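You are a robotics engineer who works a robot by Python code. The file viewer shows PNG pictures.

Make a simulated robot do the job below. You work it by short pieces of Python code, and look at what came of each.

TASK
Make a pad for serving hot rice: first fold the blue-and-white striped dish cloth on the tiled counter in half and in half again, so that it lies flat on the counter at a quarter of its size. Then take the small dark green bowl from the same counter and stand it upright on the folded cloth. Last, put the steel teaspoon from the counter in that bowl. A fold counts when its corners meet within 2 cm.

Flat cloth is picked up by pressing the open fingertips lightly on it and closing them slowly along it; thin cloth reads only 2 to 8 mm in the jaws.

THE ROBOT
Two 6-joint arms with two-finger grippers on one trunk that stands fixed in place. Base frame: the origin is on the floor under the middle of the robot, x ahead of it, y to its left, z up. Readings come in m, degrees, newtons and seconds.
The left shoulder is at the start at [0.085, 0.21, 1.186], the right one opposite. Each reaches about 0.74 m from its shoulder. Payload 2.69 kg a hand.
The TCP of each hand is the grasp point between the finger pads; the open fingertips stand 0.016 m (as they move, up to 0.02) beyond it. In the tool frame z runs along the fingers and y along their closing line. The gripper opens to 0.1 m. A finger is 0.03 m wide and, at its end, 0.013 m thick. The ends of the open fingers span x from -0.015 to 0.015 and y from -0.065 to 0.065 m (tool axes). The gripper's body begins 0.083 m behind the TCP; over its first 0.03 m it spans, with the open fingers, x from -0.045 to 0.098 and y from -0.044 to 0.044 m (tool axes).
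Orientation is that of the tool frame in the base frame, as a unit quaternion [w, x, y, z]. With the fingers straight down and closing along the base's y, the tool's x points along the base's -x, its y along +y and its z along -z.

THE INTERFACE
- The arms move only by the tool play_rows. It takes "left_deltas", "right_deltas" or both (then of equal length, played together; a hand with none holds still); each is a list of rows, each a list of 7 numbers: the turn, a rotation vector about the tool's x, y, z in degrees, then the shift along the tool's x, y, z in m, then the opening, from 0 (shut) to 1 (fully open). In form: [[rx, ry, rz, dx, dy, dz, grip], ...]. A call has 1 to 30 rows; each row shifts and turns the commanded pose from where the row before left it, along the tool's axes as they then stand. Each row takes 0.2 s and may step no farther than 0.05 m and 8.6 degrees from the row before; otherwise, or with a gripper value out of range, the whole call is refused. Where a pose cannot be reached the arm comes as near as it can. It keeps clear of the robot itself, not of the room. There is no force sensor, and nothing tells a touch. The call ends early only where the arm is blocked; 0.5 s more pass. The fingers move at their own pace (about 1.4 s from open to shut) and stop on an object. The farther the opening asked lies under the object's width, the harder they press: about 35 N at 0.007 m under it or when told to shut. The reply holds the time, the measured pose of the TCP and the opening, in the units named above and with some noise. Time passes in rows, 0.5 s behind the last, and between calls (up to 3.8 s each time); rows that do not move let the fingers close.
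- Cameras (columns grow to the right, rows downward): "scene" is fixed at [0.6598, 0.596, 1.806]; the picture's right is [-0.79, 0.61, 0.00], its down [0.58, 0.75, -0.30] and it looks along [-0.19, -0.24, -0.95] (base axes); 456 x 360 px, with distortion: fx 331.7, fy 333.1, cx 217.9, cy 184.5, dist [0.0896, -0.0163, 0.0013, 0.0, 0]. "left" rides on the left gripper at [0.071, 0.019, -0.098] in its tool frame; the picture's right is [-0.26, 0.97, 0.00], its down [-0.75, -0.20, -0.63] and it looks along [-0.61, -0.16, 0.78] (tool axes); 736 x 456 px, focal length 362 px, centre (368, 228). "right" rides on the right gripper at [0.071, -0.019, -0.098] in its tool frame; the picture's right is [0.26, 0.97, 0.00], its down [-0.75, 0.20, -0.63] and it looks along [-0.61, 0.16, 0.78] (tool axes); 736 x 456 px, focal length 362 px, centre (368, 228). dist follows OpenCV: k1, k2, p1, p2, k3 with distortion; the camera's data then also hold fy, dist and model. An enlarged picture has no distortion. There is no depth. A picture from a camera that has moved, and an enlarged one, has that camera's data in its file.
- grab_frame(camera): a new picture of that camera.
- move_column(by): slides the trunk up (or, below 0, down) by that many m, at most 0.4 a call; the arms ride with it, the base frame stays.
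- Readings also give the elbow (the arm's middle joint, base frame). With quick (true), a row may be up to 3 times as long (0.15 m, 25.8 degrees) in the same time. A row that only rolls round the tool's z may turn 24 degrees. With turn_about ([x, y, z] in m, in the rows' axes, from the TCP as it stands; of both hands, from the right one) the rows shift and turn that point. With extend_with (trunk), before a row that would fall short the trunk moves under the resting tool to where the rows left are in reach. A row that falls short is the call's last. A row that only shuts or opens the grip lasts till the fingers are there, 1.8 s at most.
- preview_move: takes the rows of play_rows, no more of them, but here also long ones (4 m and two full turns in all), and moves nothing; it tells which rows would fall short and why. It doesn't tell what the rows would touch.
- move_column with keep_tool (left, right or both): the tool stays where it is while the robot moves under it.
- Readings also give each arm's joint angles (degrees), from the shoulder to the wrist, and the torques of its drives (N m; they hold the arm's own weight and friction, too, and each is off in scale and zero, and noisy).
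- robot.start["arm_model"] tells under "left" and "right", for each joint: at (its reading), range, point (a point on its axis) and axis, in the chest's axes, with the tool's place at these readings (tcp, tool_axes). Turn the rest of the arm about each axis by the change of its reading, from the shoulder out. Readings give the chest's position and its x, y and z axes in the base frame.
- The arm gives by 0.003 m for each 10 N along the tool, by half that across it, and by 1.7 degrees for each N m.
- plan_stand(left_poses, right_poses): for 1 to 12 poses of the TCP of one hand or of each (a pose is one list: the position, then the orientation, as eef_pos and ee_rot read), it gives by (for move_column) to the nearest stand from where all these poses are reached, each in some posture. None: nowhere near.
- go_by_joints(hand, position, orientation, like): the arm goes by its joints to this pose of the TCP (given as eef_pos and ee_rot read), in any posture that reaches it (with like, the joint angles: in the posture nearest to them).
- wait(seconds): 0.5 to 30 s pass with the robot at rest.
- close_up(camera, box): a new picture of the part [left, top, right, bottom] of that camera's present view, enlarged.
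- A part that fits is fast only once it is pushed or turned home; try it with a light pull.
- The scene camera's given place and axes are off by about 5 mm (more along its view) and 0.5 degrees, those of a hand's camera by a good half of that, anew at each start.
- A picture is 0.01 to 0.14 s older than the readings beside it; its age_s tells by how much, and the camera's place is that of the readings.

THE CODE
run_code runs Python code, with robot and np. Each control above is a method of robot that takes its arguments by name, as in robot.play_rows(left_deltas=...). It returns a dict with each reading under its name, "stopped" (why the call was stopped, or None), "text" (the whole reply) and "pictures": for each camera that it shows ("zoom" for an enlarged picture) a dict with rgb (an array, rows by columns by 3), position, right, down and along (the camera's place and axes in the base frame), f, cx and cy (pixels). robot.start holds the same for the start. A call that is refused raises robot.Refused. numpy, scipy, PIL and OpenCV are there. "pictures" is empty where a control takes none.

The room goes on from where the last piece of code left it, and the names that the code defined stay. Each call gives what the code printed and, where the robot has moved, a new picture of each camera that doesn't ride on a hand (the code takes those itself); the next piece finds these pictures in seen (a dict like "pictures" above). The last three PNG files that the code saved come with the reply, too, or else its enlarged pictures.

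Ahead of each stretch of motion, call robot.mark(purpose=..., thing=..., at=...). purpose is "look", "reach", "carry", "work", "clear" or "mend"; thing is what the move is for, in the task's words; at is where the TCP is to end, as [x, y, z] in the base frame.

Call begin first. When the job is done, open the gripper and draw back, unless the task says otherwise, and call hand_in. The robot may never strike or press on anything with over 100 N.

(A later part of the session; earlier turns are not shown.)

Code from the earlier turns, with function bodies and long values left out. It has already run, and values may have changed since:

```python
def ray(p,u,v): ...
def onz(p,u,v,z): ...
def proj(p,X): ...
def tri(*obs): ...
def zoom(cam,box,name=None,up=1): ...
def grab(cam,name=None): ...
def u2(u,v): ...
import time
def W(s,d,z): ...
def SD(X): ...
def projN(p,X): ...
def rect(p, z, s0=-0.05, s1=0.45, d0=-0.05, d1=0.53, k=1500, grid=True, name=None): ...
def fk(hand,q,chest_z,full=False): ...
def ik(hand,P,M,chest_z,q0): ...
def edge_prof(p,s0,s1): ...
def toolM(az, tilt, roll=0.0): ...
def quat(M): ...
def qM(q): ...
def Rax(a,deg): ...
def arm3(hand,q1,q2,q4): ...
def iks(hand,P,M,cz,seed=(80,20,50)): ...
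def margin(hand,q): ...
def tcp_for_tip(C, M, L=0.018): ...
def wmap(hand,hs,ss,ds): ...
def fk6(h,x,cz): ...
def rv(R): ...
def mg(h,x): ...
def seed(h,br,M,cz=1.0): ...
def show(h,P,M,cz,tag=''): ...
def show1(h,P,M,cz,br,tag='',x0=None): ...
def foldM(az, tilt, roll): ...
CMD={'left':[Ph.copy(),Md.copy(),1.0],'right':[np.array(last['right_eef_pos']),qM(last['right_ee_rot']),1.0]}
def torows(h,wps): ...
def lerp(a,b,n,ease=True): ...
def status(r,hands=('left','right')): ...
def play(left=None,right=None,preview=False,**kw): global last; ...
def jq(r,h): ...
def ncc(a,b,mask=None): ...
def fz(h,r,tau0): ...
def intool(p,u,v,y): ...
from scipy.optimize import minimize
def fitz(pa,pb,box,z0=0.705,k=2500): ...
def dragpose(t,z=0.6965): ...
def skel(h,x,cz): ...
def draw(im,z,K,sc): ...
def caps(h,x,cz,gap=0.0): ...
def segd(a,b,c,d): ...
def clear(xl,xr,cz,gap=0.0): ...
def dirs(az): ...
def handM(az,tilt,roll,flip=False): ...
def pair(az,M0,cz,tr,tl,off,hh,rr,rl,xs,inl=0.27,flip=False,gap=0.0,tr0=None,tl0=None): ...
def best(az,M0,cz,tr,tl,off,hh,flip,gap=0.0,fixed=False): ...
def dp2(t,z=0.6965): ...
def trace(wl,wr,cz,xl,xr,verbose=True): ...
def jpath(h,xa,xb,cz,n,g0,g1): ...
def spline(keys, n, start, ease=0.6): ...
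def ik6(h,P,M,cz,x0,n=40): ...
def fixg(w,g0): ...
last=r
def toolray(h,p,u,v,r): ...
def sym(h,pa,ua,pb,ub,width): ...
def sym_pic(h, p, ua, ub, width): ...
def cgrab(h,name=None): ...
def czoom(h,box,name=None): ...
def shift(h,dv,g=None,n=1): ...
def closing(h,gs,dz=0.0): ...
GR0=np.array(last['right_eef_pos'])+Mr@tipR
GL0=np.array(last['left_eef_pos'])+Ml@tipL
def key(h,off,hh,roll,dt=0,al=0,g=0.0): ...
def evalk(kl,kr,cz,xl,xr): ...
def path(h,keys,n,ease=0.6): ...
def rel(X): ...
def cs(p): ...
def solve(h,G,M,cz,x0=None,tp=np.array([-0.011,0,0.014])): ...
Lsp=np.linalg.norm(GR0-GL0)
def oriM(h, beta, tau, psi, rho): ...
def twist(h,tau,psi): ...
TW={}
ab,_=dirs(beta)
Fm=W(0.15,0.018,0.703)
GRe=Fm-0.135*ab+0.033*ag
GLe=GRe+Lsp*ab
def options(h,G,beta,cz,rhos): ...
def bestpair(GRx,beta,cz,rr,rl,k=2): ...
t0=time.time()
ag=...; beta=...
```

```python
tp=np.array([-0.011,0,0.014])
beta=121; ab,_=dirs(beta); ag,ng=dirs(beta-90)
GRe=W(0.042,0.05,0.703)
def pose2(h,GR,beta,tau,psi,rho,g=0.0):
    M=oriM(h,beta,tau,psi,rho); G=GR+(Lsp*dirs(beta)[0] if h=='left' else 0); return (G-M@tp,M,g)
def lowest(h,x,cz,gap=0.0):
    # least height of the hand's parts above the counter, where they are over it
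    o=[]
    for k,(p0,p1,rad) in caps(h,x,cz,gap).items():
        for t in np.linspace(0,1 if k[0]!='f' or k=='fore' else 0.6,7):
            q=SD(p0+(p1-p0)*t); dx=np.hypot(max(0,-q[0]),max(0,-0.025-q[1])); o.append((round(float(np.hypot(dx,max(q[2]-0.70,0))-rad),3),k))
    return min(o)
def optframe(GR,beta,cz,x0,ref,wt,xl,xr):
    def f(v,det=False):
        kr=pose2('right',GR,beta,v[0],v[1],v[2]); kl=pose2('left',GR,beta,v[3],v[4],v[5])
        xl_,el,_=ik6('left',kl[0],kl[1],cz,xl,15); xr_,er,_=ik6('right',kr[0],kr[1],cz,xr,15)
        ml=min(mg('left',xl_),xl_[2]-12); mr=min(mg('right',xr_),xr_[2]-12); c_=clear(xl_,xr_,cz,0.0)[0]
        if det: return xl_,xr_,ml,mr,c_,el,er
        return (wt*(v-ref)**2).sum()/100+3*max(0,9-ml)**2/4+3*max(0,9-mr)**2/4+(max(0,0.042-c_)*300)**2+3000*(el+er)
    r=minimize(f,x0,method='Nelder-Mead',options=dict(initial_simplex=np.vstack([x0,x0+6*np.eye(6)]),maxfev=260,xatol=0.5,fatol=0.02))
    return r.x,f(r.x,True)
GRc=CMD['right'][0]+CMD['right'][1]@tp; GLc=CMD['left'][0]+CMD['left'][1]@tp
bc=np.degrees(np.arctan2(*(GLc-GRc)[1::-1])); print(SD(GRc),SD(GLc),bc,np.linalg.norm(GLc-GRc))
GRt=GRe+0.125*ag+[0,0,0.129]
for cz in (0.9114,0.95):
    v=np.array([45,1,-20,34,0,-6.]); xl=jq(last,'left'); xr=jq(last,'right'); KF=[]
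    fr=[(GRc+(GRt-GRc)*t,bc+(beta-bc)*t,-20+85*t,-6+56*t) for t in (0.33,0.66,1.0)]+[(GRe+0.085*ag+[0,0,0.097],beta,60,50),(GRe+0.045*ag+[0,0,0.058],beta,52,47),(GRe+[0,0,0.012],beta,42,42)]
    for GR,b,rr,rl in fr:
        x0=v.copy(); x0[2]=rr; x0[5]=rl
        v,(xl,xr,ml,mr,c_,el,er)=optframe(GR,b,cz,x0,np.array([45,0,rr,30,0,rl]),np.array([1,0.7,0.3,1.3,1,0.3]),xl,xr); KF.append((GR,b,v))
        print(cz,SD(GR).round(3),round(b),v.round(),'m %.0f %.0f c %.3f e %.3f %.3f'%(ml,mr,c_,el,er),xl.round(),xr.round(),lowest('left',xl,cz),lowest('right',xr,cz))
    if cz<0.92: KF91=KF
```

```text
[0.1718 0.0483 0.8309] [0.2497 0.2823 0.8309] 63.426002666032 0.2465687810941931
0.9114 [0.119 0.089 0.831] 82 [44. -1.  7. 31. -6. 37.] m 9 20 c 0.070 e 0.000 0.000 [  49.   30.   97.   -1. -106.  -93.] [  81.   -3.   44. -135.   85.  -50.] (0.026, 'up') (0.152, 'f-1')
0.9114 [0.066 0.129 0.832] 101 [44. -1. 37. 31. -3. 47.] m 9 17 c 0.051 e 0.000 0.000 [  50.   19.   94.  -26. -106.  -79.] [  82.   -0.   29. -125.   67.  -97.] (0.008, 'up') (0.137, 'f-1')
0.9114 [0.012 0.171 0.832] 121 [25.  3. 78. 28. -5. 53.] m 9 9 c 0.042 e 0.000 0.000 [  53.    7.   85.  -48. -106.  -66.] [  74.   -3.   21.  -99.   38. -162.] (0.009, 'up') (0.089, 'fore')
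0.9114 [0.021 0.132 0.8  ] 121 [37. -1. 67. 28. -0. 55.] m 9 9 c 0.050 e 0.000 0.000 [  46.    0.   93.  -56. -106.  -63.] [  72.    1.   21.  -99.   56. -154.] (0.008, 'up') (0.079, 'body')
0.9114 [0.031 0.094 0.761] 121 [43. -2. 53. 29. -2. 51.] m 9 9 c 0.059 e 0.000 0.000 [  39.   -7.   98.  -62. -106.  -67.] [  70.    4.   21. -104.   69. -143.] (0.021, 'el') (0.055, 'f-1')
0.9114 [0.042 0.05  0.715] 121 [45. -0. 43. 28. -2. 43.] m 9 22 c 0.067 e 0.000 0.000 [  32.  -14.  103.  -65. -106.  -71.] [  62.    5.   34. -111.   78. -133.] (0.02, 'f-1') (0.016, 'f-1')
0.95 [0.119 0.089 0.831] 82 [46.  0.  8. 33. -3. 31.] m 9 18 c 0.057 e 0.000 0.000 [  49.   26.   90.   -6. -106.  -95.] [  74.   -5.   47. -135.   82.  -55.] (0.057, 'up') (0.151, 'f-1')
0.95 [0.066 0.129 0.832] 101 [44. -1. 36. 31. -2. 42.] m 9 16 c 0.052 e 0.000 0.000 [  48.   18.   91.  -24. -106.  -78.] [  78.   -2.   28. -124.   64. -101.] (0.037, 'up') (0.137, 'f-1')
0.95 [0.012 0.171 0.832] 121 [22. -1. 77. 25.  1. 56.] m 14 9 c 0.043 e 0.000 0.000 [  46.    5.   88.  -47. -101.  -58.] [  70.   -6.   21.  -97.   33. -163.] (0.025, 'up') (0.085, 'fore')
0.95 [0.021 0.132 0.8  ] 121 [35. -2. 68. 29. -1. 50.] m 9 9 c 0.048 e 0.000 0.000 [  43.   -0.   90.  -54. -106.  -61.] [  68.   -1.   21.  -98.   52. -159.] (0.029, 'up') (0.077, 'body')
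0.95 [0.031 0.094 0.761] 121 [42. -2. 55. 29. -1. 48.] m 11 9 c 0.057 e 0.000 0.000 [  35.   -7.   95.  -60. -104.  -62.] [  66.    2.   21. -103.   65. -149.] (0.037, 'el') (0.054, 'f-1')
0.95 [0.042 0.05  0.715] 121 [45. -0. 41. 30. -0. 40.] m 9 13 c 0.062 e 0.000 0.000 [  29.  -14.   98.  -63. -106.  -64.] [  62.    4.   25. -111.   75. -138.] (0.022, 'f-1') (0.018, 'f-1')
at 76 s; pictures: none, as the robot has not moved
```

```python
BOWL=W(0.585,0.065,0.74)
def bowlclear(x,cz):
    return min(round(float(segd(p0,p1,BOWL,BOWL+[0,0,0.001])-rad-0.075),3) for p0,p1,rad in caps('left',x,cz).values())
cz=0.972; dzc=cz-0.9114
v=np.array([45,1,-20,34,0,-6.]); xl=jq(last,'left'); xr=jq(last,'right'); KF=[(GRc+[0,0,dzc],bc,np.array([45,1.1,-20,34,0,-6.]))]
GRs=GRc+[0,0,dzc]
fr=[(GRs+(GRt-GRs)*t+[0,0,0.015*np.sin(np.pi*t)],bc+(beta-bc)*t,-20+90*t,-6+58*t) for t in (0.33,0.66,1.0)]+[(GRe+0.085*ag+[0,0,0.097],beta,62,50),(GRe+0.045*ag+[0,0,0.058],beta,52,47),(GRe+[0,0,0.012],beta,43,42)]
for GR,b,rr,rl in fr:
    x0=v.copy(); x0[2]=rr; x0[5]=rl
    v,(xl,xr,ml,mr,c_,el,er)=optframe(GR,b,cz,x0,np.array([45,0,rr,30,0,rl]),np.array([1,0.7,0.3,1.3,1,0.3]),xl,xr); KF.append((GR,b,v))
    print(SD(GR).round(3),round(b),v.round(),'m %.0f %.0f c %.3f e %.3f %.3f'%(ml,mr,c_,el,er),xl.round(),xr.round(),lowest('left',xl,cz),lowest('right',xr,cz),bowlclear(xl,cz))
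from scipy.interpolate import PchipInterpolator
def kfpath(KF,n,ease=0.6):
    Y=np.array([np.r_[g,b,v] for g,b,v in KF]); s=np.r_[0,np.cumsum(np.linalg.norm(np.diff(Y[:,:3],axis=0),axis=1))]; f=PchipInterpolator(s/s[-1],Y); wl=[];wr=[]
    for t in np.arange(1,n+1)/n:
        y=f(min(1,(1-ease)*t+ease*(3*t*t-2*t**3))); wr.append(pose2('right',y[:3],y[3],*y[4:7])); wl.append(pose2('left',y[:3],y[3],*y[7:10]))
    return wl,wr
wl,wr=kfpath(KF[:4],22,0.4)
trace(wl,wr,cz,jq(last,'left'),jq(last,'right'));
```

```text
[0.119 0.089 0.885] 82 [45. -1.  5. 33. -6. 36.] m 9 20 c 0.067 e 0.000 0.000 [  50.   28.   95.   -4. -106.  -95.] [  81.   -3.   40. -132.   84.  -51.] (0.085, 'up') (0.207, 'f-1') 0.083
[0.066 0.129 0.865] 101 [44. -1. 38. 31. -3. 43.] m 9 20 c 0.052 e 0.000 0.000 [  48.   18.   92.  -25. -106.  -78.] [  77.   -1.   32. -126.   65.  -99.] (0.061, 'up') (0.17, 'f-1') 0.109
[0.012 0.171 0.832] 121 [19.  9. 73. 28.  5. 51.] m 9 9 c 0.042 e 0.000 0.000 [  48.    6.   82.  -44. -106.  -52.] [  71.   -5.   21. -112.   34. -158.] (0.052, 'up') (0.11, 'body') 0.154
[0.021 0.132 0.8  ] 121 [33. -3. 66. 29.  0. 53.] m 14 9 c 0.042 e 0.000 0.000 [  39.   -2.   89.  -56. -101.  -56.] [  66.   -2.   21.  -99.   50. -158.] (0.043, 'el') (0.08, 'body') 0.164
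[0.031 0.094 0.761] 121 [40. -2. 56. 30. -0. 45.] m 10 9 c 0.052 e 0.000 0.000 [  34.   -7.   92.  -58. -105.  -59.] [  64.    1.   21. -103.   62. -151.] (0.046, 'el') (0.054, 'f-1') 0.177
[0.042 0.05  0.715] 121 [45.  0. 45. 30.  1. 40.] m 9 11 c 0.063 e 0.000 0.000 [  27.  -14.   95.  -62. -104.  -60.] [  60.    3.   23. -109.   72. -146.] (0.023, 'f-1') (0.015, 'f-1') 0.192
0 L [  72   23   55  -11 -111 -125] m4 e0.000 R [  72   -6   59 -132   93  -16] m17 e0.000 elz 0.93 0.045 fore-cam
1 L [  68   25   64   -8 -112 -121] m3 e0.000 R [  74   -6   57 -132   92  -20] m17 e0.000 elz 0.92 0.049 fore-cam
2 L [  64   26   72   -4 -113 -116] m2 e0.000 R [  76   -5   53 -132   91  -25] m18 e0.000 elz 0.90 0.052 fore-cam
3 L [  60   28   80   -2 -112 -111] m3 e0.000 R [  77   -5   50 -132   90  -30] m18 e0.000 elz 0.88 0.055 fore-cam
4 L [  56   29   86    0 -110 -105] m5 e0.000 R [  78   -4   47 -132   88  -35] m19 e0.000 elz 0.87 0.060 fore-cam
5 L [  53   29   91   -1 -108 -100] m7 e0.000 R [  80   -4   44 -132   87  -41] m19 e0.000 elz 0.85 0.065 fore-cam
6 L [  50   29   94   -2 -107  -96] m8 e0.000 R [  81   -3   41 -132   85  -47] m20 e0.000 elz 0.84 0.067 fore-cam
7 L [  49   28   95   -5 -106  -93] m9 e0.000 R [  81   -3   39 -132   83  -54] m20 e0.000 elz 0.84 0.066 fore-cam
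8 L [  49   26   96   -8 -106  -91] m9 e0.000 R [  82   -3   37 -132   80  -61] m20 e0.000 elz 0.83 0.063 fore-cam
9 L [  48   25   95  -12 -106  -88] m9 e0.000 R [  81   -2   36 -132   78  -69] m21 e0.000 elz 0.83 0.060 fore-cam
10 L [  48   23   95  -15 -106  -86] m9 e0.000 R [  80   -2   36 -132   75  -76] m21 e0.000 elz 0.82 0.056 fore-cam
11 L [  48   21   94  -19 -106  -83] m9 e0.000 R [  79   -2   35 -130   71  -85] m21 e0.000 elz 0.82 0.053 fore-cam
12 L [  48   19   93  -22 -106  -80] m9 e0.000 R [  78   -2   33 -128   68  -93] m21 e0.000 elz 0.82 0.052 fore-cam
13 L [  48   17   92  -26 -106  -77] m9 e0.000 R [  77   -1   30 -125   64 -103] m22 e0.000 elz 0.81 0.052 fore-cam
14 L [  48   16   91  -29 -106  -74] m9 e0.000 R [  77   -1   27 -122   60 -112] m22 e0.000 elz 0.81 0.050 fore-cam
15 L [  48   14   90  -32 -106  -71] m9 e0.000 R [  77   -1   24 -120   57 -121] m22 e0.000 elz 0.81 0.047 fore-cam
16 L [  48   12   89  -35 -106  -67] m9 e0.000 R [  77   -2   22 -118   53 -128] m20 e0.000 elz 0.81 0.043 fore-cam
17 L [  48   11   87  -37 -106  -64] m9 e0.000 R [  76   -2   21 -118   50 -134] m19 e0.000 elz 0.81 0.040 fore-cam
18 L [  48    9   86  -39 -106  -61] m9 e0.000 R [  75   -3   21 -118   46 -140] m19 e0.000 elz 0.80 0.038 fore-cam
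19 L [  48    8   84  -41 -106  -57] m9 e0.000 R [  74   -3   22 -117   42 -145] m20 e0.000 elz 0.80 0.038 fore-cam
20 L [  48    7   83  -43 -106  -54] m9 e0.000 R [  72   -4   22 -115   38 -151] m19 e0.000 elz 0.80 0.039 fore-cam
21 L [  48    6   82  -44 -106  -52] m9 e0.000 R [  71   -5   21 -112   34 -158] m14 e0.000 elz 0.80 0.042 fore-cam
at 76 s; pictures: none, as the robot has not moved
```

```python
KF2=[(GRc,bc,np.array([45,1.1,-20,34,0,-6.]))]
for (g,b,v),t in zip(KF[1:4],(0.33,0.66,1.0)):
    KF2.append((GRc+(GRt-GRc)*t+[0,0,0.012*np.sin(np.pi*t)],b,v))
wl,wr=kfpath(KF2,22,0.4)
xl_,xr_=jq(last,'left'),jq(last,'right')
for c_ in (0.93,0.95,0.972):
    xl_,e1_,_=ik6('left',CMD['left'][0],CMD['left'][1],c_,xl_); xr_,e2_,_=ik6('right',CMD['right'][0],CMD['right'][1],c_,xr_); print(xl_.round(),xr_.round(),e1_,e2_,clear(xl_,xr_,c_))
trace(wl[::3],wr[::3],0.972,xl_,xr_)
print([np.linalg.norm(np.array(torows(h,w))[:,:3],axis=1).max() for h,w in (('left',wl),('right',wr))])
robot.mark(purpose='work',thing='blue-and-white striped dish cloth',at=[float(v) for v in wl[-1][0]])
r=robot.move_column(by=float(0.972-last['chest position'][2]),keep_tool='both'); last=r; status(r)
pr=play(left=wl,right=wr,preview=True)
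```

```text
[  73.   21.   48.  -15. -109. -127.] [  68.   -8.   63. -133.   92.  -14.] 2.341209766294077e-06 6.667591476451769e-07 (np.float64(0.04), 'fore', 'cam')
[  70.   21.   49.  -15. -108. -126.] [  65.   -9.   64. -135.   91.  -16.] 1.34088697905335e-06 6.472023575046423e-07 (np.float64(0.04), 'fore', 'cam')
[  67.   20.   50.  -15. -106. -125.] [  62.  -10.   64. -136.   90.  -19.] 1.6638097629429009e-06 1.042356968200404e-06 (np.float64(0.04), 'fore', 'cam')
0 L [  64   21   58  -12 -107 -122] m8 e0.000 R [  64   -9   62 -136   90  -21] m14 e0.000 elz 0.89 0.044 fore-cam
1 L [  54   25   81   -3 -107 -110] m8 e0.000 R [  69   -7   53 -135   87  -33] m16 e0.000 elz 0.85 0.055 fore-cam
2 L [  45   26   94   -4 -102  -96] m13 e0.000 R [  74   -5   44 -135   83  -48] m18 e0.000 elz 0.82 0.067 fore-cam
3 L [  43   23   96  -13 -101  -88] m14 e0.000 R [  76   -4   38 -134   76  -68] m19 e0.000 elz 0.80 0.062 fore-cam
4 L [  45   18   93  -22 -103  -80] m12 e0.000 R [  75   -3   34 -130   67  -92] m20 e0.000 elz 0.80 0.053 fore-cam
5 L [  46   14   90  -32 -104  -71] m11 e0.000 R [  76   -2   24 -120   56 -120] m21 e0.000 elz 0.80 0.048 fore-cam
6 L [  47    9   86  -39 -105  -61] m10 e0.000 R [  75   -3   21 -118   46 -140] m19 e0.000 elz 0.80 0.038 fore-cam
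7 L [  48    6   82  -44 -106  -52] m9 e0.000 R [  71   -5   21 -112   34 -158] m14 e0.000 elz 0.80 0.042 fore-cam
[np.float64(6.409556395490565), np.float64(6.646600772852473)]
t 77.2 stopped None chest 0.972
left SD [0.249  0.2864 0.8473] meas-cmd mm [ 1.2  2.1 -1.2] rot [-0.2 -0.2  0.1] gap 0.0018
    q [67.6, 20.0, 0.0, 49.5, -14.5, -105.6, -124.8] tau [16.57, 4.83, 0.28, 4.27, -1.15, 0.22, 0.01]
right SD [0.1667 0.0488 0.8475] meas-cmd mm [-0.6  1.4 -0. ] rot [ 0.   0.1 -0.4] gap 0.0017
    q [62.0, -9.7, 0.0, 64.0, -136.4, 90.0, -19.1] tau [12.7, -0.47, -0.98, 4.8, 1.1, -0.52, 0.18]
every row is in reach
at 77 s; pictures: scene
```

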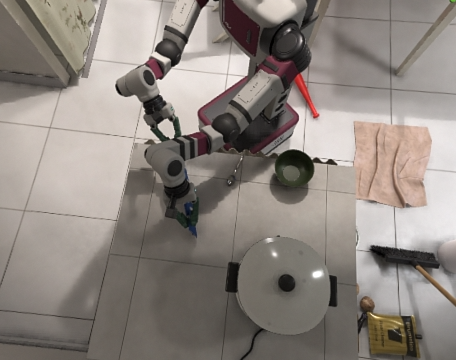

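```python
def resync(h,r=None):
    r=r or last; CMD[h]=[np.array(r[h+'_eef_pos']),qM(r[h+'_ee_rot']),CMD[h][2]]
for h in ('left','right'): resync(h)
GRc=CMD['right'][0]+CMD['right'][1]@tp; GLc=CMD['left'][0]+CMD['left'][1]@tp
print(SD(GRc),SD(GLc),np.linalg.norm(GLc-GRc)); Lsp=np.linalg.norm(GLc-GRc)-0.001
KF2[0]=(GRc,np.degrees(np.arctan2(*(GLc-GRc)[1::-1])),KF2[0][2])
wl,wr=kfpath(KF2,22,0.5)
r=play(left=wl,right=wr)
Le=cgrab('left','l.png'); Re=cgrab('right','r.png')
Sd=zoom('scene',[100,105,290,255],'c.png',2)
```

```text
[0.1731 0.0489 0.8309] [0.2504 0.2845 0.8296] 0.2479242851228565
t 86.1 stopped None chest 0.972
left SD [0.2573 0.2188 0.845 ] meas-cmd mm [ 0.7 -0.   2.3] rot [-0.1  0.3  0.1] gap 0.0018
    q [48.9, 5.9, 0.0, 81.5, -44.5, -105.7, -51.9] tau [13.89, 2.49, 0.32, 3.5, -1.05, 0.52, 0.04]
right SD [0.0214 0.1563 0.8364] meas-cmd mm [-0.4 -0.3  0.3] rot [0.1 0.  0. ] gap 0.0017
    q [71.3, -5.0, 0.0, 20.7, -112.3, 34.0, -157.8] tau [14.72, 1.11, -0.88, 5.6, 0.7, -0.58, 0.09]
at 87 s; pictures: scene, l.png, r.png, c.png
```

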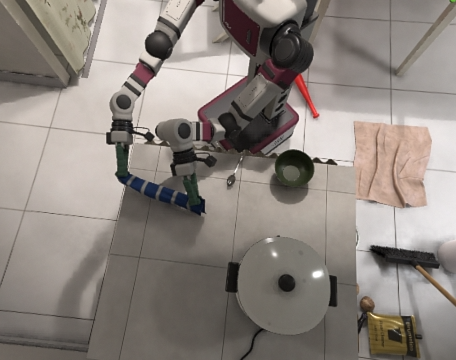

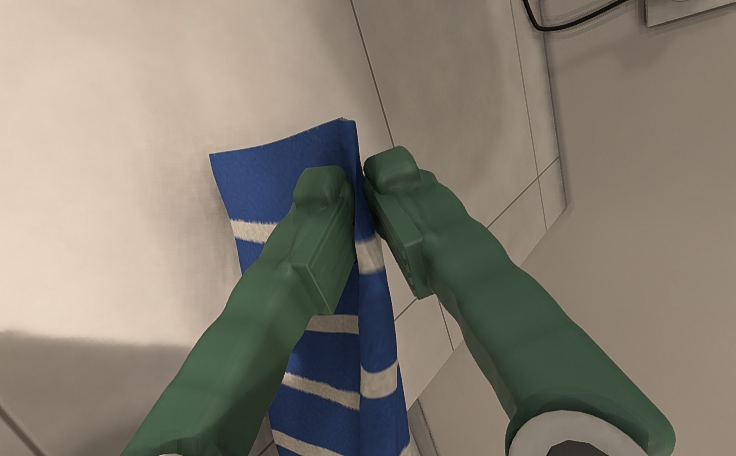

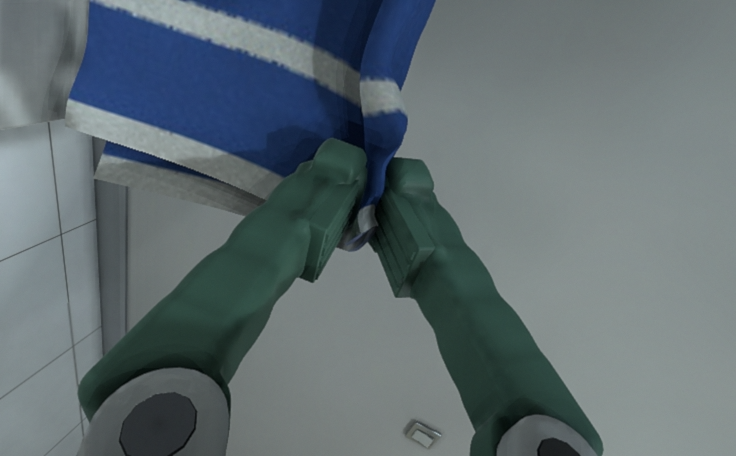

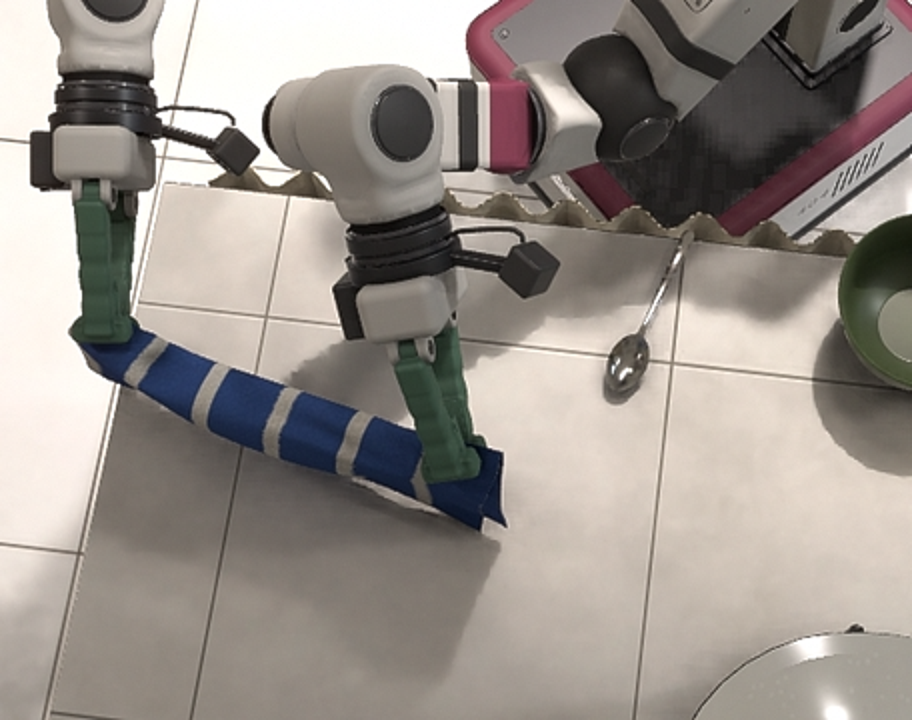

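```python
Le=cgrab('left','l.png'); Re=cgrab('right','r.png')
Sd=zoom('scene',[108,160,218,235],'c.png',2)
```

```text
at 92 s; pictures: l.png, r.png, c.png
```

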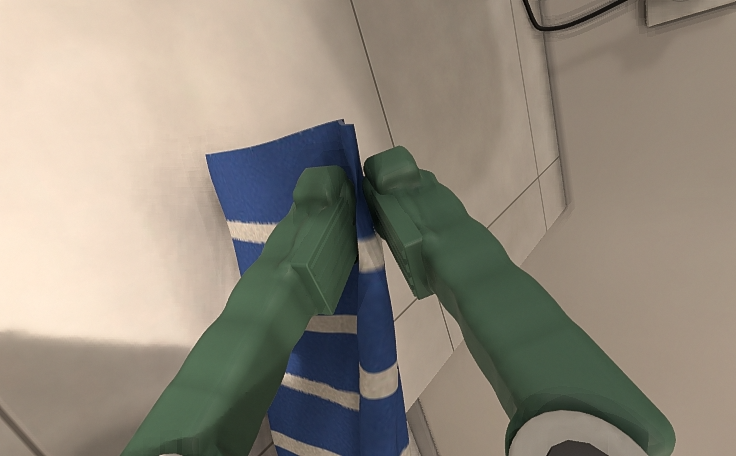

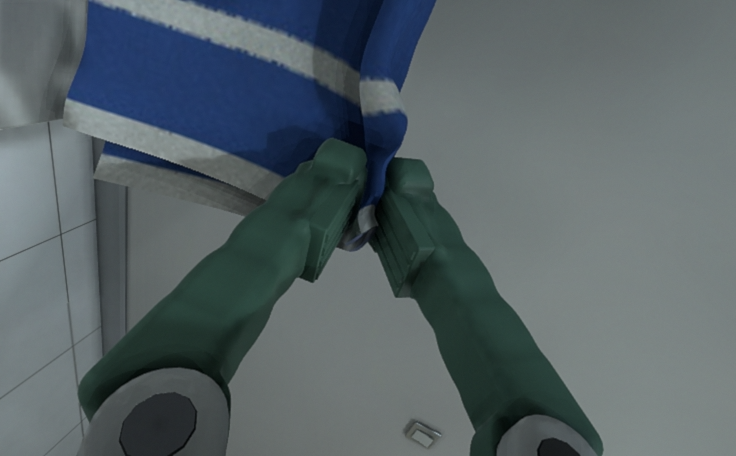

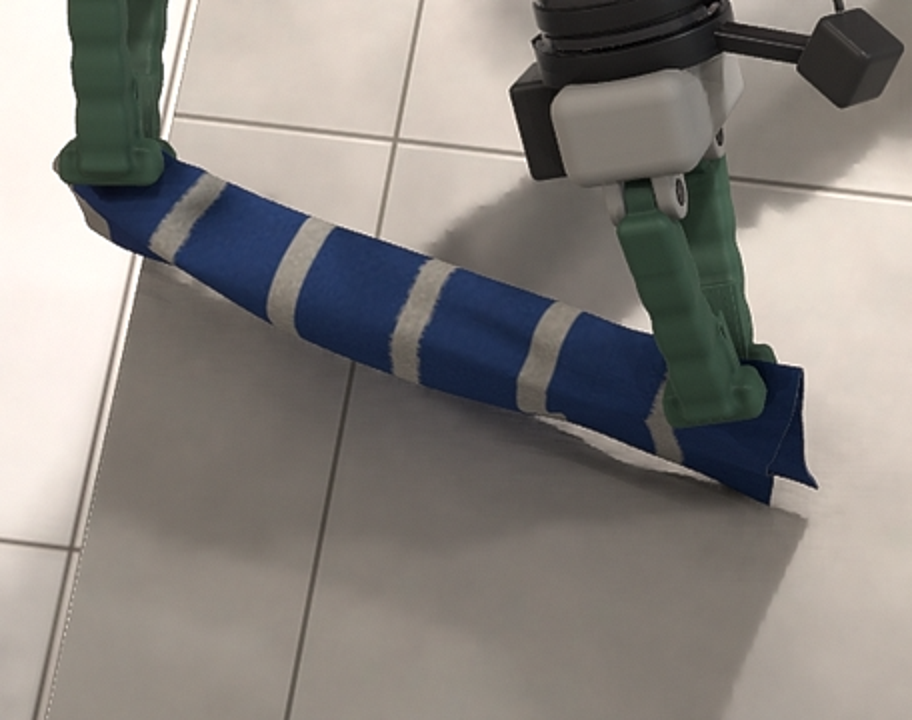

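```python
KL=[KF2[-1],(GRe+0.108*ag+[0,0,0.119],beta,0.55*KF[3][2]+0.45*KF[4][2])]+KF[4:7]
wl,wr=kfpath(KL,13,0.5)
trace(wl[::2],wr[::2],0.972,jq(last,'left'),jq(last,'right'))
print([np.linalg.norm(np.array(torows(h,w))[:,:3],axis=1).max() for h,w in (('left',wl),('right',wr))])
pr=play(left=wl,right=wr,preview=True)
if 'every row' in pr['text']:
    robot.mark(purpose='work',thing='blue-and-white striped dish cloth',at=[float(v) for v in wl[-1][0]])
    r=play(left=wl,right=wr)
    Le=cgrab('left','l.png'); Re=cgrab('right','r.png')
    Sd=zoom('scene',[108,125,260,245],'c.png',2)
```

```text
0 L [  47    5   84  -46 -105  -53] m10 e0.000 R [  70   -4   22 -111   38 -157] m15 e0.000 elz 0.80 0.040 fore-cam
1 L [  43    1   87  -52 -103  -56] m12 e0.000 R [  68   -3   22 -104   45 -157] m15 e0.000 elz 0.78 0.039 fore-cam
2 L [  38   -3   90  -57 -101  -57] m14 e0.000 R [  65   -1   21 -100   52 -157] m15 e0.000 elz 0.76 0.045 fore-cam
3 L [  35   -6   92  -58 -104  -59] m11 e0.000 R [  64    1   21 -102   59 -153] m19 e0.000 elz 0.75 0.051 fore-cam
4 L [  32   -9   93  -59 -105  -60] m10 e0.000 R [  63    2   22 -105   65 -150] m20 e0.000 elz 0.74 0.057 fore-cam
5 L [  29  -12   95  -60 -105  -60] m10 e0.000 R [  61    2   22 -107   69 -148] m20 e0.000 elz 0.74 0.061 fore-cam
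6 L [  27  -14   95  -62 -104  -60] m9 e0.000 R [  60    3   23 -109   72 -146] m21 e0.000 elz 0.73 0.064 fore-cam
[np.float64(2.9153519308313904), np.float64(5.084851234995156)]
left hand would fall short: row 11, 12, 13 (row 11: the arm would meet the robot's body; short by 0.006 m and 1.0 degrees; the last pose is in reach with the trunk moved by -0.05 m; with extend_with the robot looks for a place from which the rows are in reach)
at 96 s; pictures: scene
```

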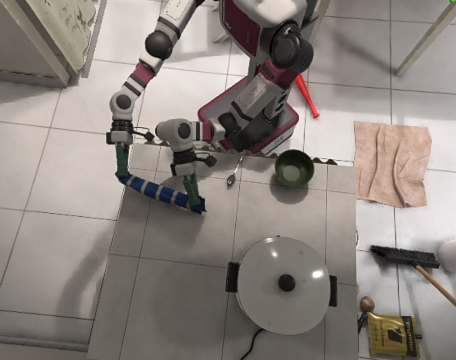

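```python
def bodym(x): return x[1]-(-9.0-0.3*(x[0]-28))
def optframe(GR,beta,cz,x0,ref,wt,xl,xr):
    def f(v,det=False):
        kr=pose2('right',GR,beta,v[0],v[1],v[2]); kl=pose2('left',GR,beta,v[3],v[4],v[5])
        xl_,el,_=ik6('left',kl[0],kl[1],cz,xl,15); xr_,er,_=ik6('right',kr[0],kr[1],cz,xr,15)
        ml=min(mg('left',xl_),xl_[2]-12); mr=min(mg('right',xr_),xr_[2]-12); c_=clear(xl_,xr_,cz,0.0)[0]
        if det: return xl_,xr_,ml,mr,c_,el,er
        return (wt*(v-ref)**2).sum()/100+3*max(0,5-ml)**2/2+3*max(0,8-mr)**2/4+(max(0,0.04-c_)*300)**2+3000*(el+er)+4*max(0,0.5-bodym(xl_))**2
    r=minimize(f,x0,method='Nelder-Mead',options=dict(initial_simplex=np.vstack([x0,x0+6*np.eye(6)]),maxfev=350,xatol=0.5,fatol=0.02))
    return r.x,f(r.x,True)
cz=0.972; xl=jq(last,'left'); xr=jq(last,'right'); KL=KL[:3]
for (GR,b,v),rr,rl in zip(KF[5:7],(52,43),(45,40)):
    v,(xl,xr,ml,mr,c_,el,er)=optframe(GR,b,cz,v.copy(),np.array([45,0,rr,30,0,rl]),np.array([1,0.7,0.3,1.3,1,0.3]),xl,xr); KL.append((GR,b,v))
    print(SD(GR).round(3),round(b),v.round(),'m %.0f %.0f c %.3f e %.3f %.3f'%(ml,mr,c_,el,er),xl.round(),xr.round(),lowest('left',xl,cz),lowest('right',xr,cz),bowlclear(xl,cz),SD(skel('left',xl,cz)['el']))
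wl,wr=kfpath(KL,13,0.5)
pr=play(left=wl,right=wr,preview=True)
```

```text
[0.031 0.094 0.761] 121 [41. -2. 56. 30.  0. 45.] m 10 8 c 0.055 e 0.000 0.000 [  35.   -7.   92.  -58. -105.  -60.] [  64.    1.   20. -103.   62. -152.] (0.045, 'el') (0.054, 'f-1') 0.176 [ 0.3403 -0.1313  0.7489]
[0.042 0.05  0.715] 121 [46.  5. 62. 14. -2. 34.] m 4 8 c 0.141 e 0.000 0.000 [  26.   -8.  110.  -42. -111.  -71.] [  52.    2.   30. -102.   68. -164.] (0.028, 'f-1') (0.005, 'f-1') 0.159 [ 0.3673 -0.1564  0.725 ]
every row is in reach
at 100 s; pictures: scene
```

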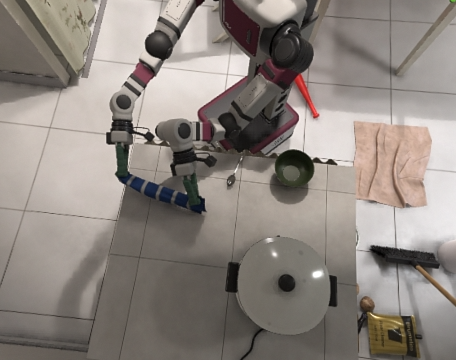

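```python
KL=KL[:3]+[(KL[3][0],120,np.array([40,-2,56,30,0,45.])),(GRe+[0,0,0.013],117,np.array([45,0,43,26,0,36.]))]
wl,wr=kfpath(KL,13,0.5)
xl,xr=trace(wl[::2],wr[::2],0.972,jq(last,'left'),jq(last,'right')); print(bodym(xl),lowest('left',xl,cz),lowest('right',xr,cz))
pr=play(left=wl,right=wr,preview=True)
if 'every row' in pr['text']:
    robot.mark(purpose='work',thing='blue-and-white striped dish cloth',at=[float(v) for v in wl[-1][0]])
    r=play(left=wl,right=wr)
    Le=cgrab('left','l.png'); Re=cgrab('right','r.png')
    Sd=zoom('scene',[108,125,260,245],'c.png',2)
```

```text
0 L [  47    5   84  -46 -105  -53] m10 e0.000 R [  70   -4   22 -111   38 -157] m15 e0.000 elz 0.80 0.040 fore-cam
1 L [  43    1   87  -52 -103  -56] m12 e0.000 R [  68   -3   22 -104   45 -157] m15 e0.000 elz 0.78 0.039 fore-cam
2 L [  38   -3   90  -57 -101  -57] m14 e0.000 R [  65   -1   21 -100   52 -157] m15 e0.000 elz 0.76 0.045 fore-cam
3 L [  35   -6   92  -57 -103  -59] m12 e0.000 R [  63    0   24 -104   59 -151] m21 e0.000 elz 0.75 0.051 fore-cam
4 L [  33   -8   94  -56 -105  -62] m10 e0.000 R [  60    1   27 -107   64 -146] m24 e0.000 elz 0.74 0.058 fore-cam
5 L [  30   -9   97  -54 -106  -65] m9 e0.000 R [  58    2   29 -110   69 -141] m25 e0.000 elz 0.74 0.069 fore-cam
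6 L [  28   -9   99  -51 -106  -67] m9 e0.000 R [  57    2   31 -112   71 -137] m25 e0.000 elz 0.73 0.077 fore-cam
-0.14675839686370296 (0.027, 'f-1') (0.017, 'f-1')
every row is in reach
t 106.8 stopped None chest 0.972
left SD [0.2811 0.1167 0.7322] meas-cmd mm [ 1.1 -2.5  2.1] rot [-0.2  0.4 -0.1] gap 0.0018
    q [28.8, -9.5, 0.0, 98.3, -51.9, -106.0, -66.4] tau [10.49, -0.82, 0.3, 3.62, -1.13, 0.38, 0.02]
right SD [0.0451 0.0378 0.7303] meas-cmd mm [-1.1  0.9  1.4] rot [ 0.  -0.2  0.1] gap 0.0017
    q [56.2, 2.4, 0.0, 32.3, -112.9, 71.4, -136.2] tau [13.83, 1.21, -0.59, 5.09, 1.21, -0.08, 0.06]
at 108 s; pictures: scene, l.png, r.png, c.png
```

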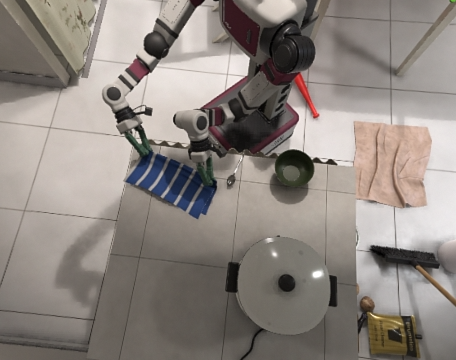

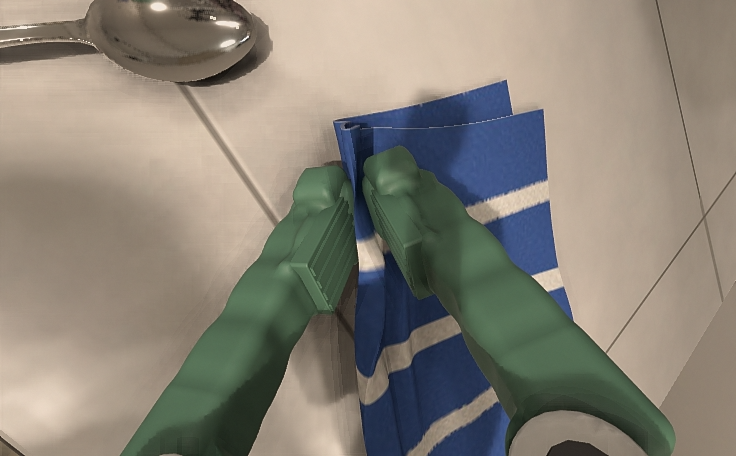

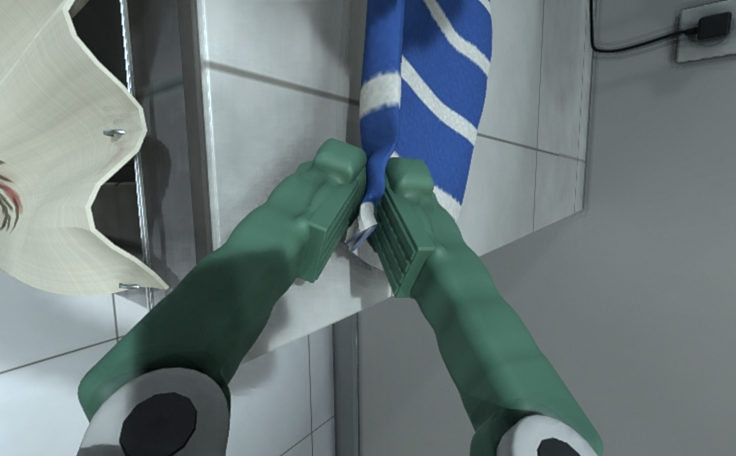

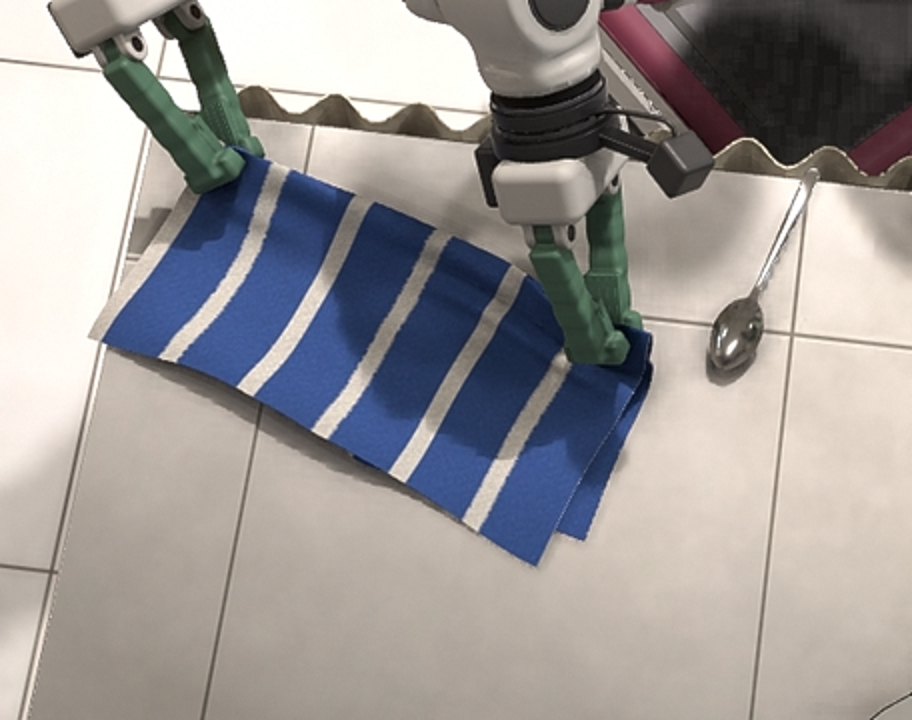

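```python
Sd=zoom('scene',[115,140,230,228]); rect(cs(Sd),0.703,-0.05,0.38,-0.02,0.3,2600,name='a.png')
zF=czoom('left',[320,60,580,220],'b.png'); zG=czoom('left',[330,220,600,456],'c.png')
```

```text
at 113 s; pictures: a.png, b.png, c.png
```

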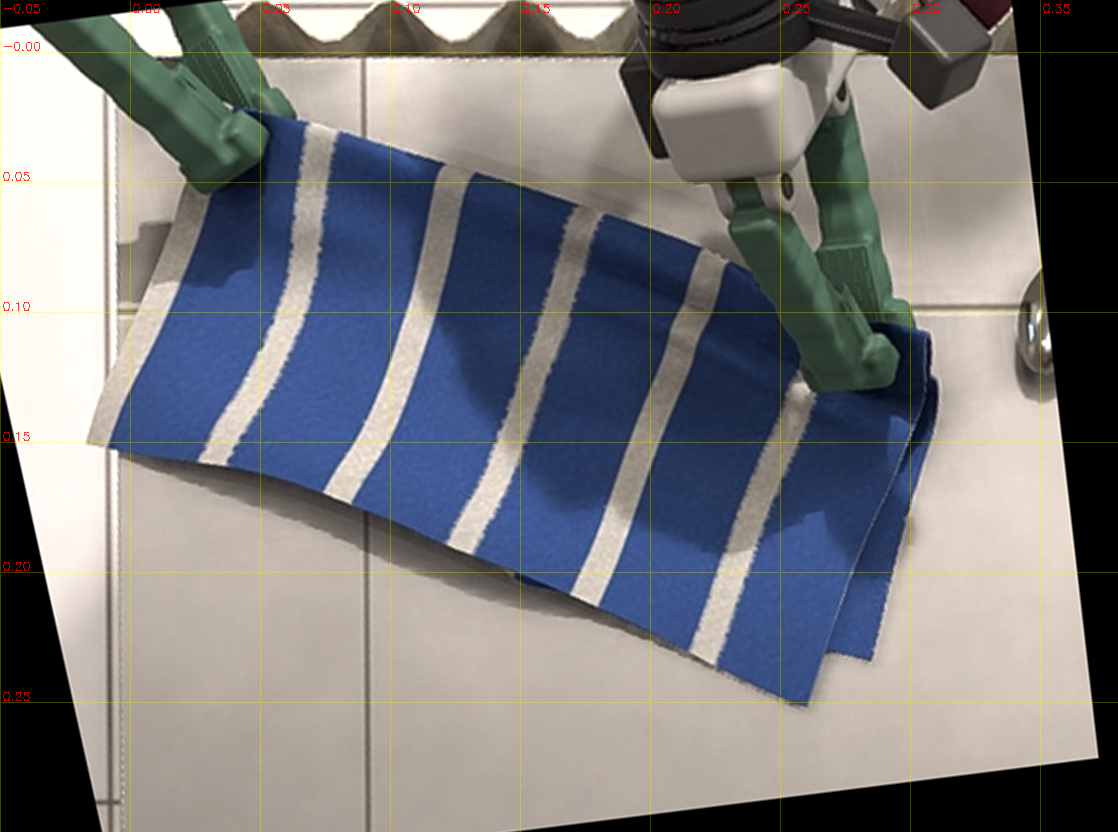

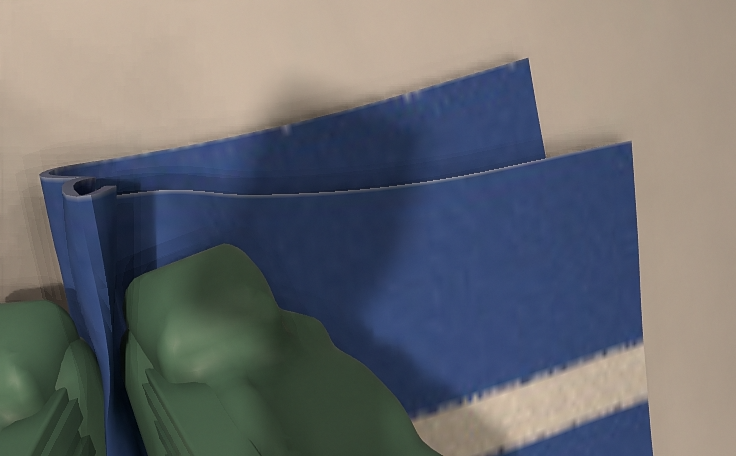

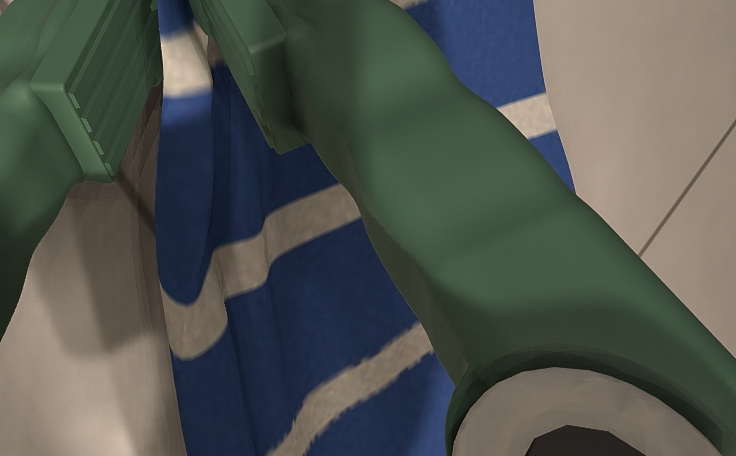

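```python
zH=czoom('right',[330,0,560,260],'a.png'); Re=cgrab('right'); Le=cgrab('left','l.png')
Sz=zoom('scene',[118,165,194,225],'c.png',2)
```

```text
at 118 s; pictures: a.png, l.png, c.png
```

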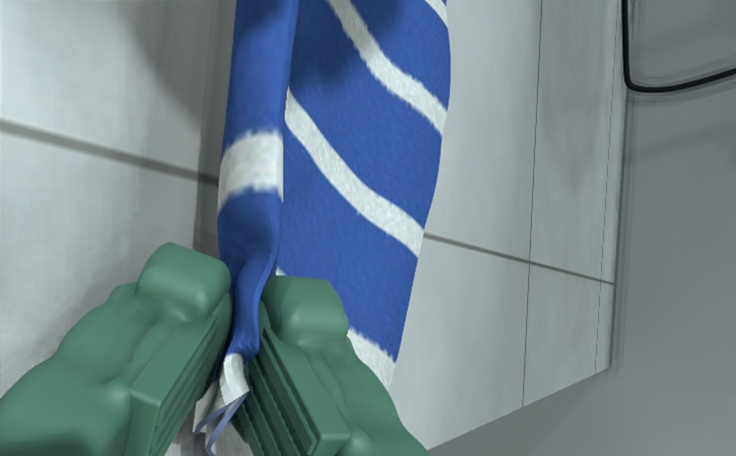

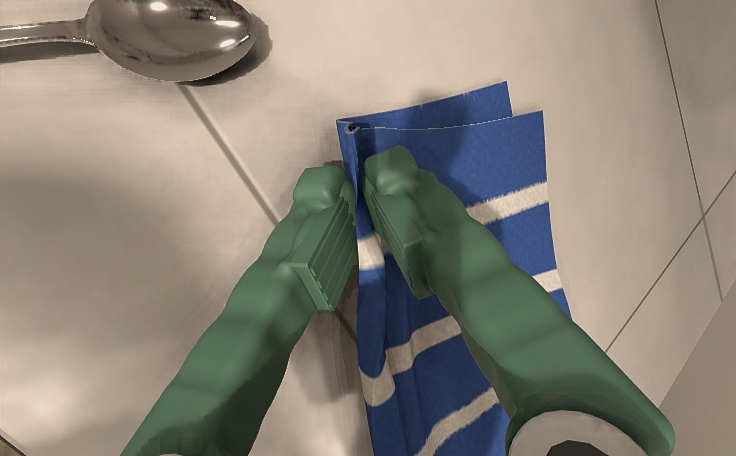

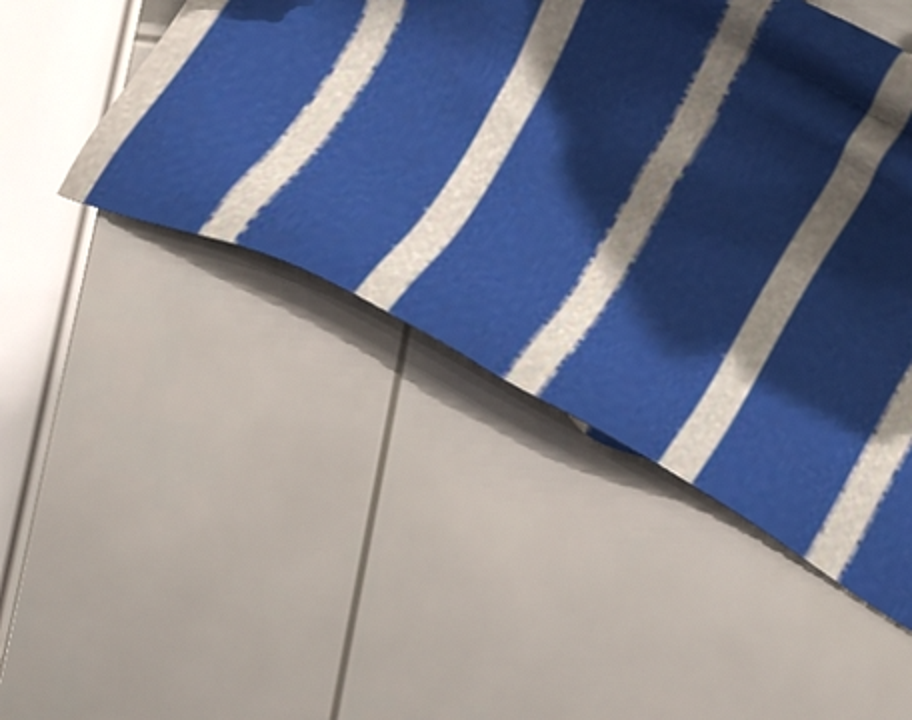

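```python
Szc=cs(Sz)
for nm,us,ur in (('s0 in',(85,203),(397,362)),('s1 a',(198,234),(420,258)),('s1 b',(236,243),(426,233)),('s2 a',(354,291),(443,137)),('s2 b',(391,311),(447,110)),('s3 a',(503,377),(448,27))):
    X,e=tri((Szc,*u2(*us)),(zH,*ur)); print(nm,SD(X),e)
print('tile',SD(onz(zH,530,261,0.70)),SD(onz(zH,0,127,0.70)))
print('D',SD(onz(Le,543,111,0.703)),'C',SD(onz(Le,508,82,0.702)))
```

```text
s0 in [0.0209 0.1583 0.7216] [0.0222, 0.0222]
s1 a [0.0564 0.1618 0.7274] [0.0226, 0.0226]
s1 b [0.0662 0.1628 0.7282] [0.0212, 0.0212]
s2 a [0.1    0.1706 0.7292] [0.0197, 0.0197]
s2 b [0.1103 0.1745 0.7286] [0.0191, 0.0191]
s3 a [0.1426 0.1865 0.7231] [0.0186, 0.0186]
tile [0.0934 0.4043 0.7   ] [0.0933 0.0121 0.7   ]
D [0.2603 0.2571 0.703 ] C [0.2853 0.2405 0.702 ]
at 118 s; pictures: none, as the robot has not moved
```

```python
for nm,us,ur in (('s1 b',(236,243),(397,362)),('s2 a',(354,291),(420,258)),('s2 b',(391,311),(426,233)),('s3 a',(503,377),(443,137)),('s3 b',(538,396),(447,110)),('s4 a',(660,461),(448,27))):
    X,e=tri((Szc,*u2(*us)),(zH,*ur)); print(nm,SD(X),e)
print('bottom layer bit',SD(onz(Szc,*u2(578,428),0.703)),SD(onz(Szc,*u2(620,450),0.703)))
```

```text
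s1 b [0.041  0.1616 0.7132] [0.0007, 0.0007]
s2 a [0.0784 0.1723 0.7165] [0.001, 0.001]
s2 b [0.0888 0.1769 0.7164] [0.0001, 0.0001]
s3 a [0.1249 0.1918 0.7164] [0.0009, 0.0009]
s3 b [0.1356 0.196  0.7161] [0.001, 0.001]
s4 a [0.1716 0.2091 0.7106] [0.0006, 0.0006]
bottom layer bit [0.145  0.2008 0.703 ] [0.1579 0.2057 0.703 ]
at 118 s; pictures: none, as the robot has not moved
```

```python
GRt2=GRe+0.127*ag+[0,0,0.152]
xl=jq(last,'left'); xr=jq(last,'right')
v,(xl2,xr2,ml,mr,c_,el,er)=optframe(GRt2,121,0.972,np.array([22,5,73,28,2,53.]),np.array([45,0,65,30,0,50]),np.array([1,0.7,0.3,1.3,1,0.3]),np.array([48,6,82,-44,-106,-52.]),np.array([71,-5,21,-112,34,-158.]))
print(v.round(),ml,mr,c_,el,er,xl2.round(),xr2.round()); vtop=v
KU=[KL[-1],(GRe+0.04*ag+[0,0,0.075],120,np.array([40,-2,56,29,0,46.])),(GRe+0.085*ag+[0,0,0.125],121,np.array([33,-2,66,29,0,53.])),(GRt2,121,vtop)]
wl,wr=kfpath(KU,12,0.6)
trace(wl[1::2],wr[1::2],0.972,xl,xr)
pr=play(left=wl,right=wr,preview=True)
if 'every row' in pr['text']:
    robot.mark(purpose='mend',thing='blue-and-white striped dish cloth',at=[float(v) for v in wl[-1][0]])
    r=play(left=wl,right=wr)
    Le=cgrab('left','l.png'); Re=cgrab('right','r.png')
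    Sd=zoom('scene',[108,160,218,235],'c.png',2)
```

```text
[22. -0. 76. 29.  0. 49.] 6.952603387719989 7.840211774259814 0.04 2.128798466645691e-06 1.3379369056542132e-05 [  52.    7.   80.  -44. -108.  -59.] [  71.   -5.   20.  -99.   33. -161.]
0 L [  30   -9   98  -54 -106  -66] m9 e0.000 R [  57    2   33 -111   70 -139] m25 e0.000 elz 0.74 0.070 fore-cam
1 L [  33   -8   97  -57 -106  -64] m9 e0.000 R [  59    2   33 -109   66 -141] m25 e0.000 elz 0.75 0.060 fore-cam
2 L [  37   -5   95  -58 -105  -62] m10 e0.000 R [  62    1   31 -107   61 -145] m24 e0.000 elz 0.76 0.052 fore-cam
3 L [  42   -2   92  -56 -104  -60] m11 e0.000 R [  67    0   27 -104   53 -149] m23 e0.000 elz 0.77 0.043 fore-cam
4 L [  47    4   86  -50 -106  -60] m9 e0.000 R [  69   -3   24 -103   43 -154] m18 e0.000 elz 0.80 0.037 fore-cam
5 L [  52    7   80  -44 -108  -59] m7 e0.000 R [  71   -5   20  -99   33 -161] m11 e0.000 elz 0.82 0.040 fore-cam
every row is in reach
t 124.9 stopped None chest 0.9719
left SD [0.2568 0.222  0.8685] meas-cmd mm [0.8 0.9 1.9] rot [-0.4  0.5 -0.1] gap 0.0021
    q [52.5, 7.3, 0.0, 79.6, -44.9, -107.9, -59.0] tau [13.62, 2.59, 0.23, 3.71, -1.06, 0.62, -0.04]
right SD [0.0202 0.1594 0.8613] meas-cmd mm [0.7 0.8 2.1] rot [ 0.  -0.1 -0.1] gap 0.0017
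    q [71.2, -5.3, 0.0, 20.2, -99.7, 33.3, -160.6] tau [14.44, 0.91, -0.79, 6.26, 0.78, -0.46, 0.06]
at 126 s; pictures: scene, l.png, r.png, c.png
```

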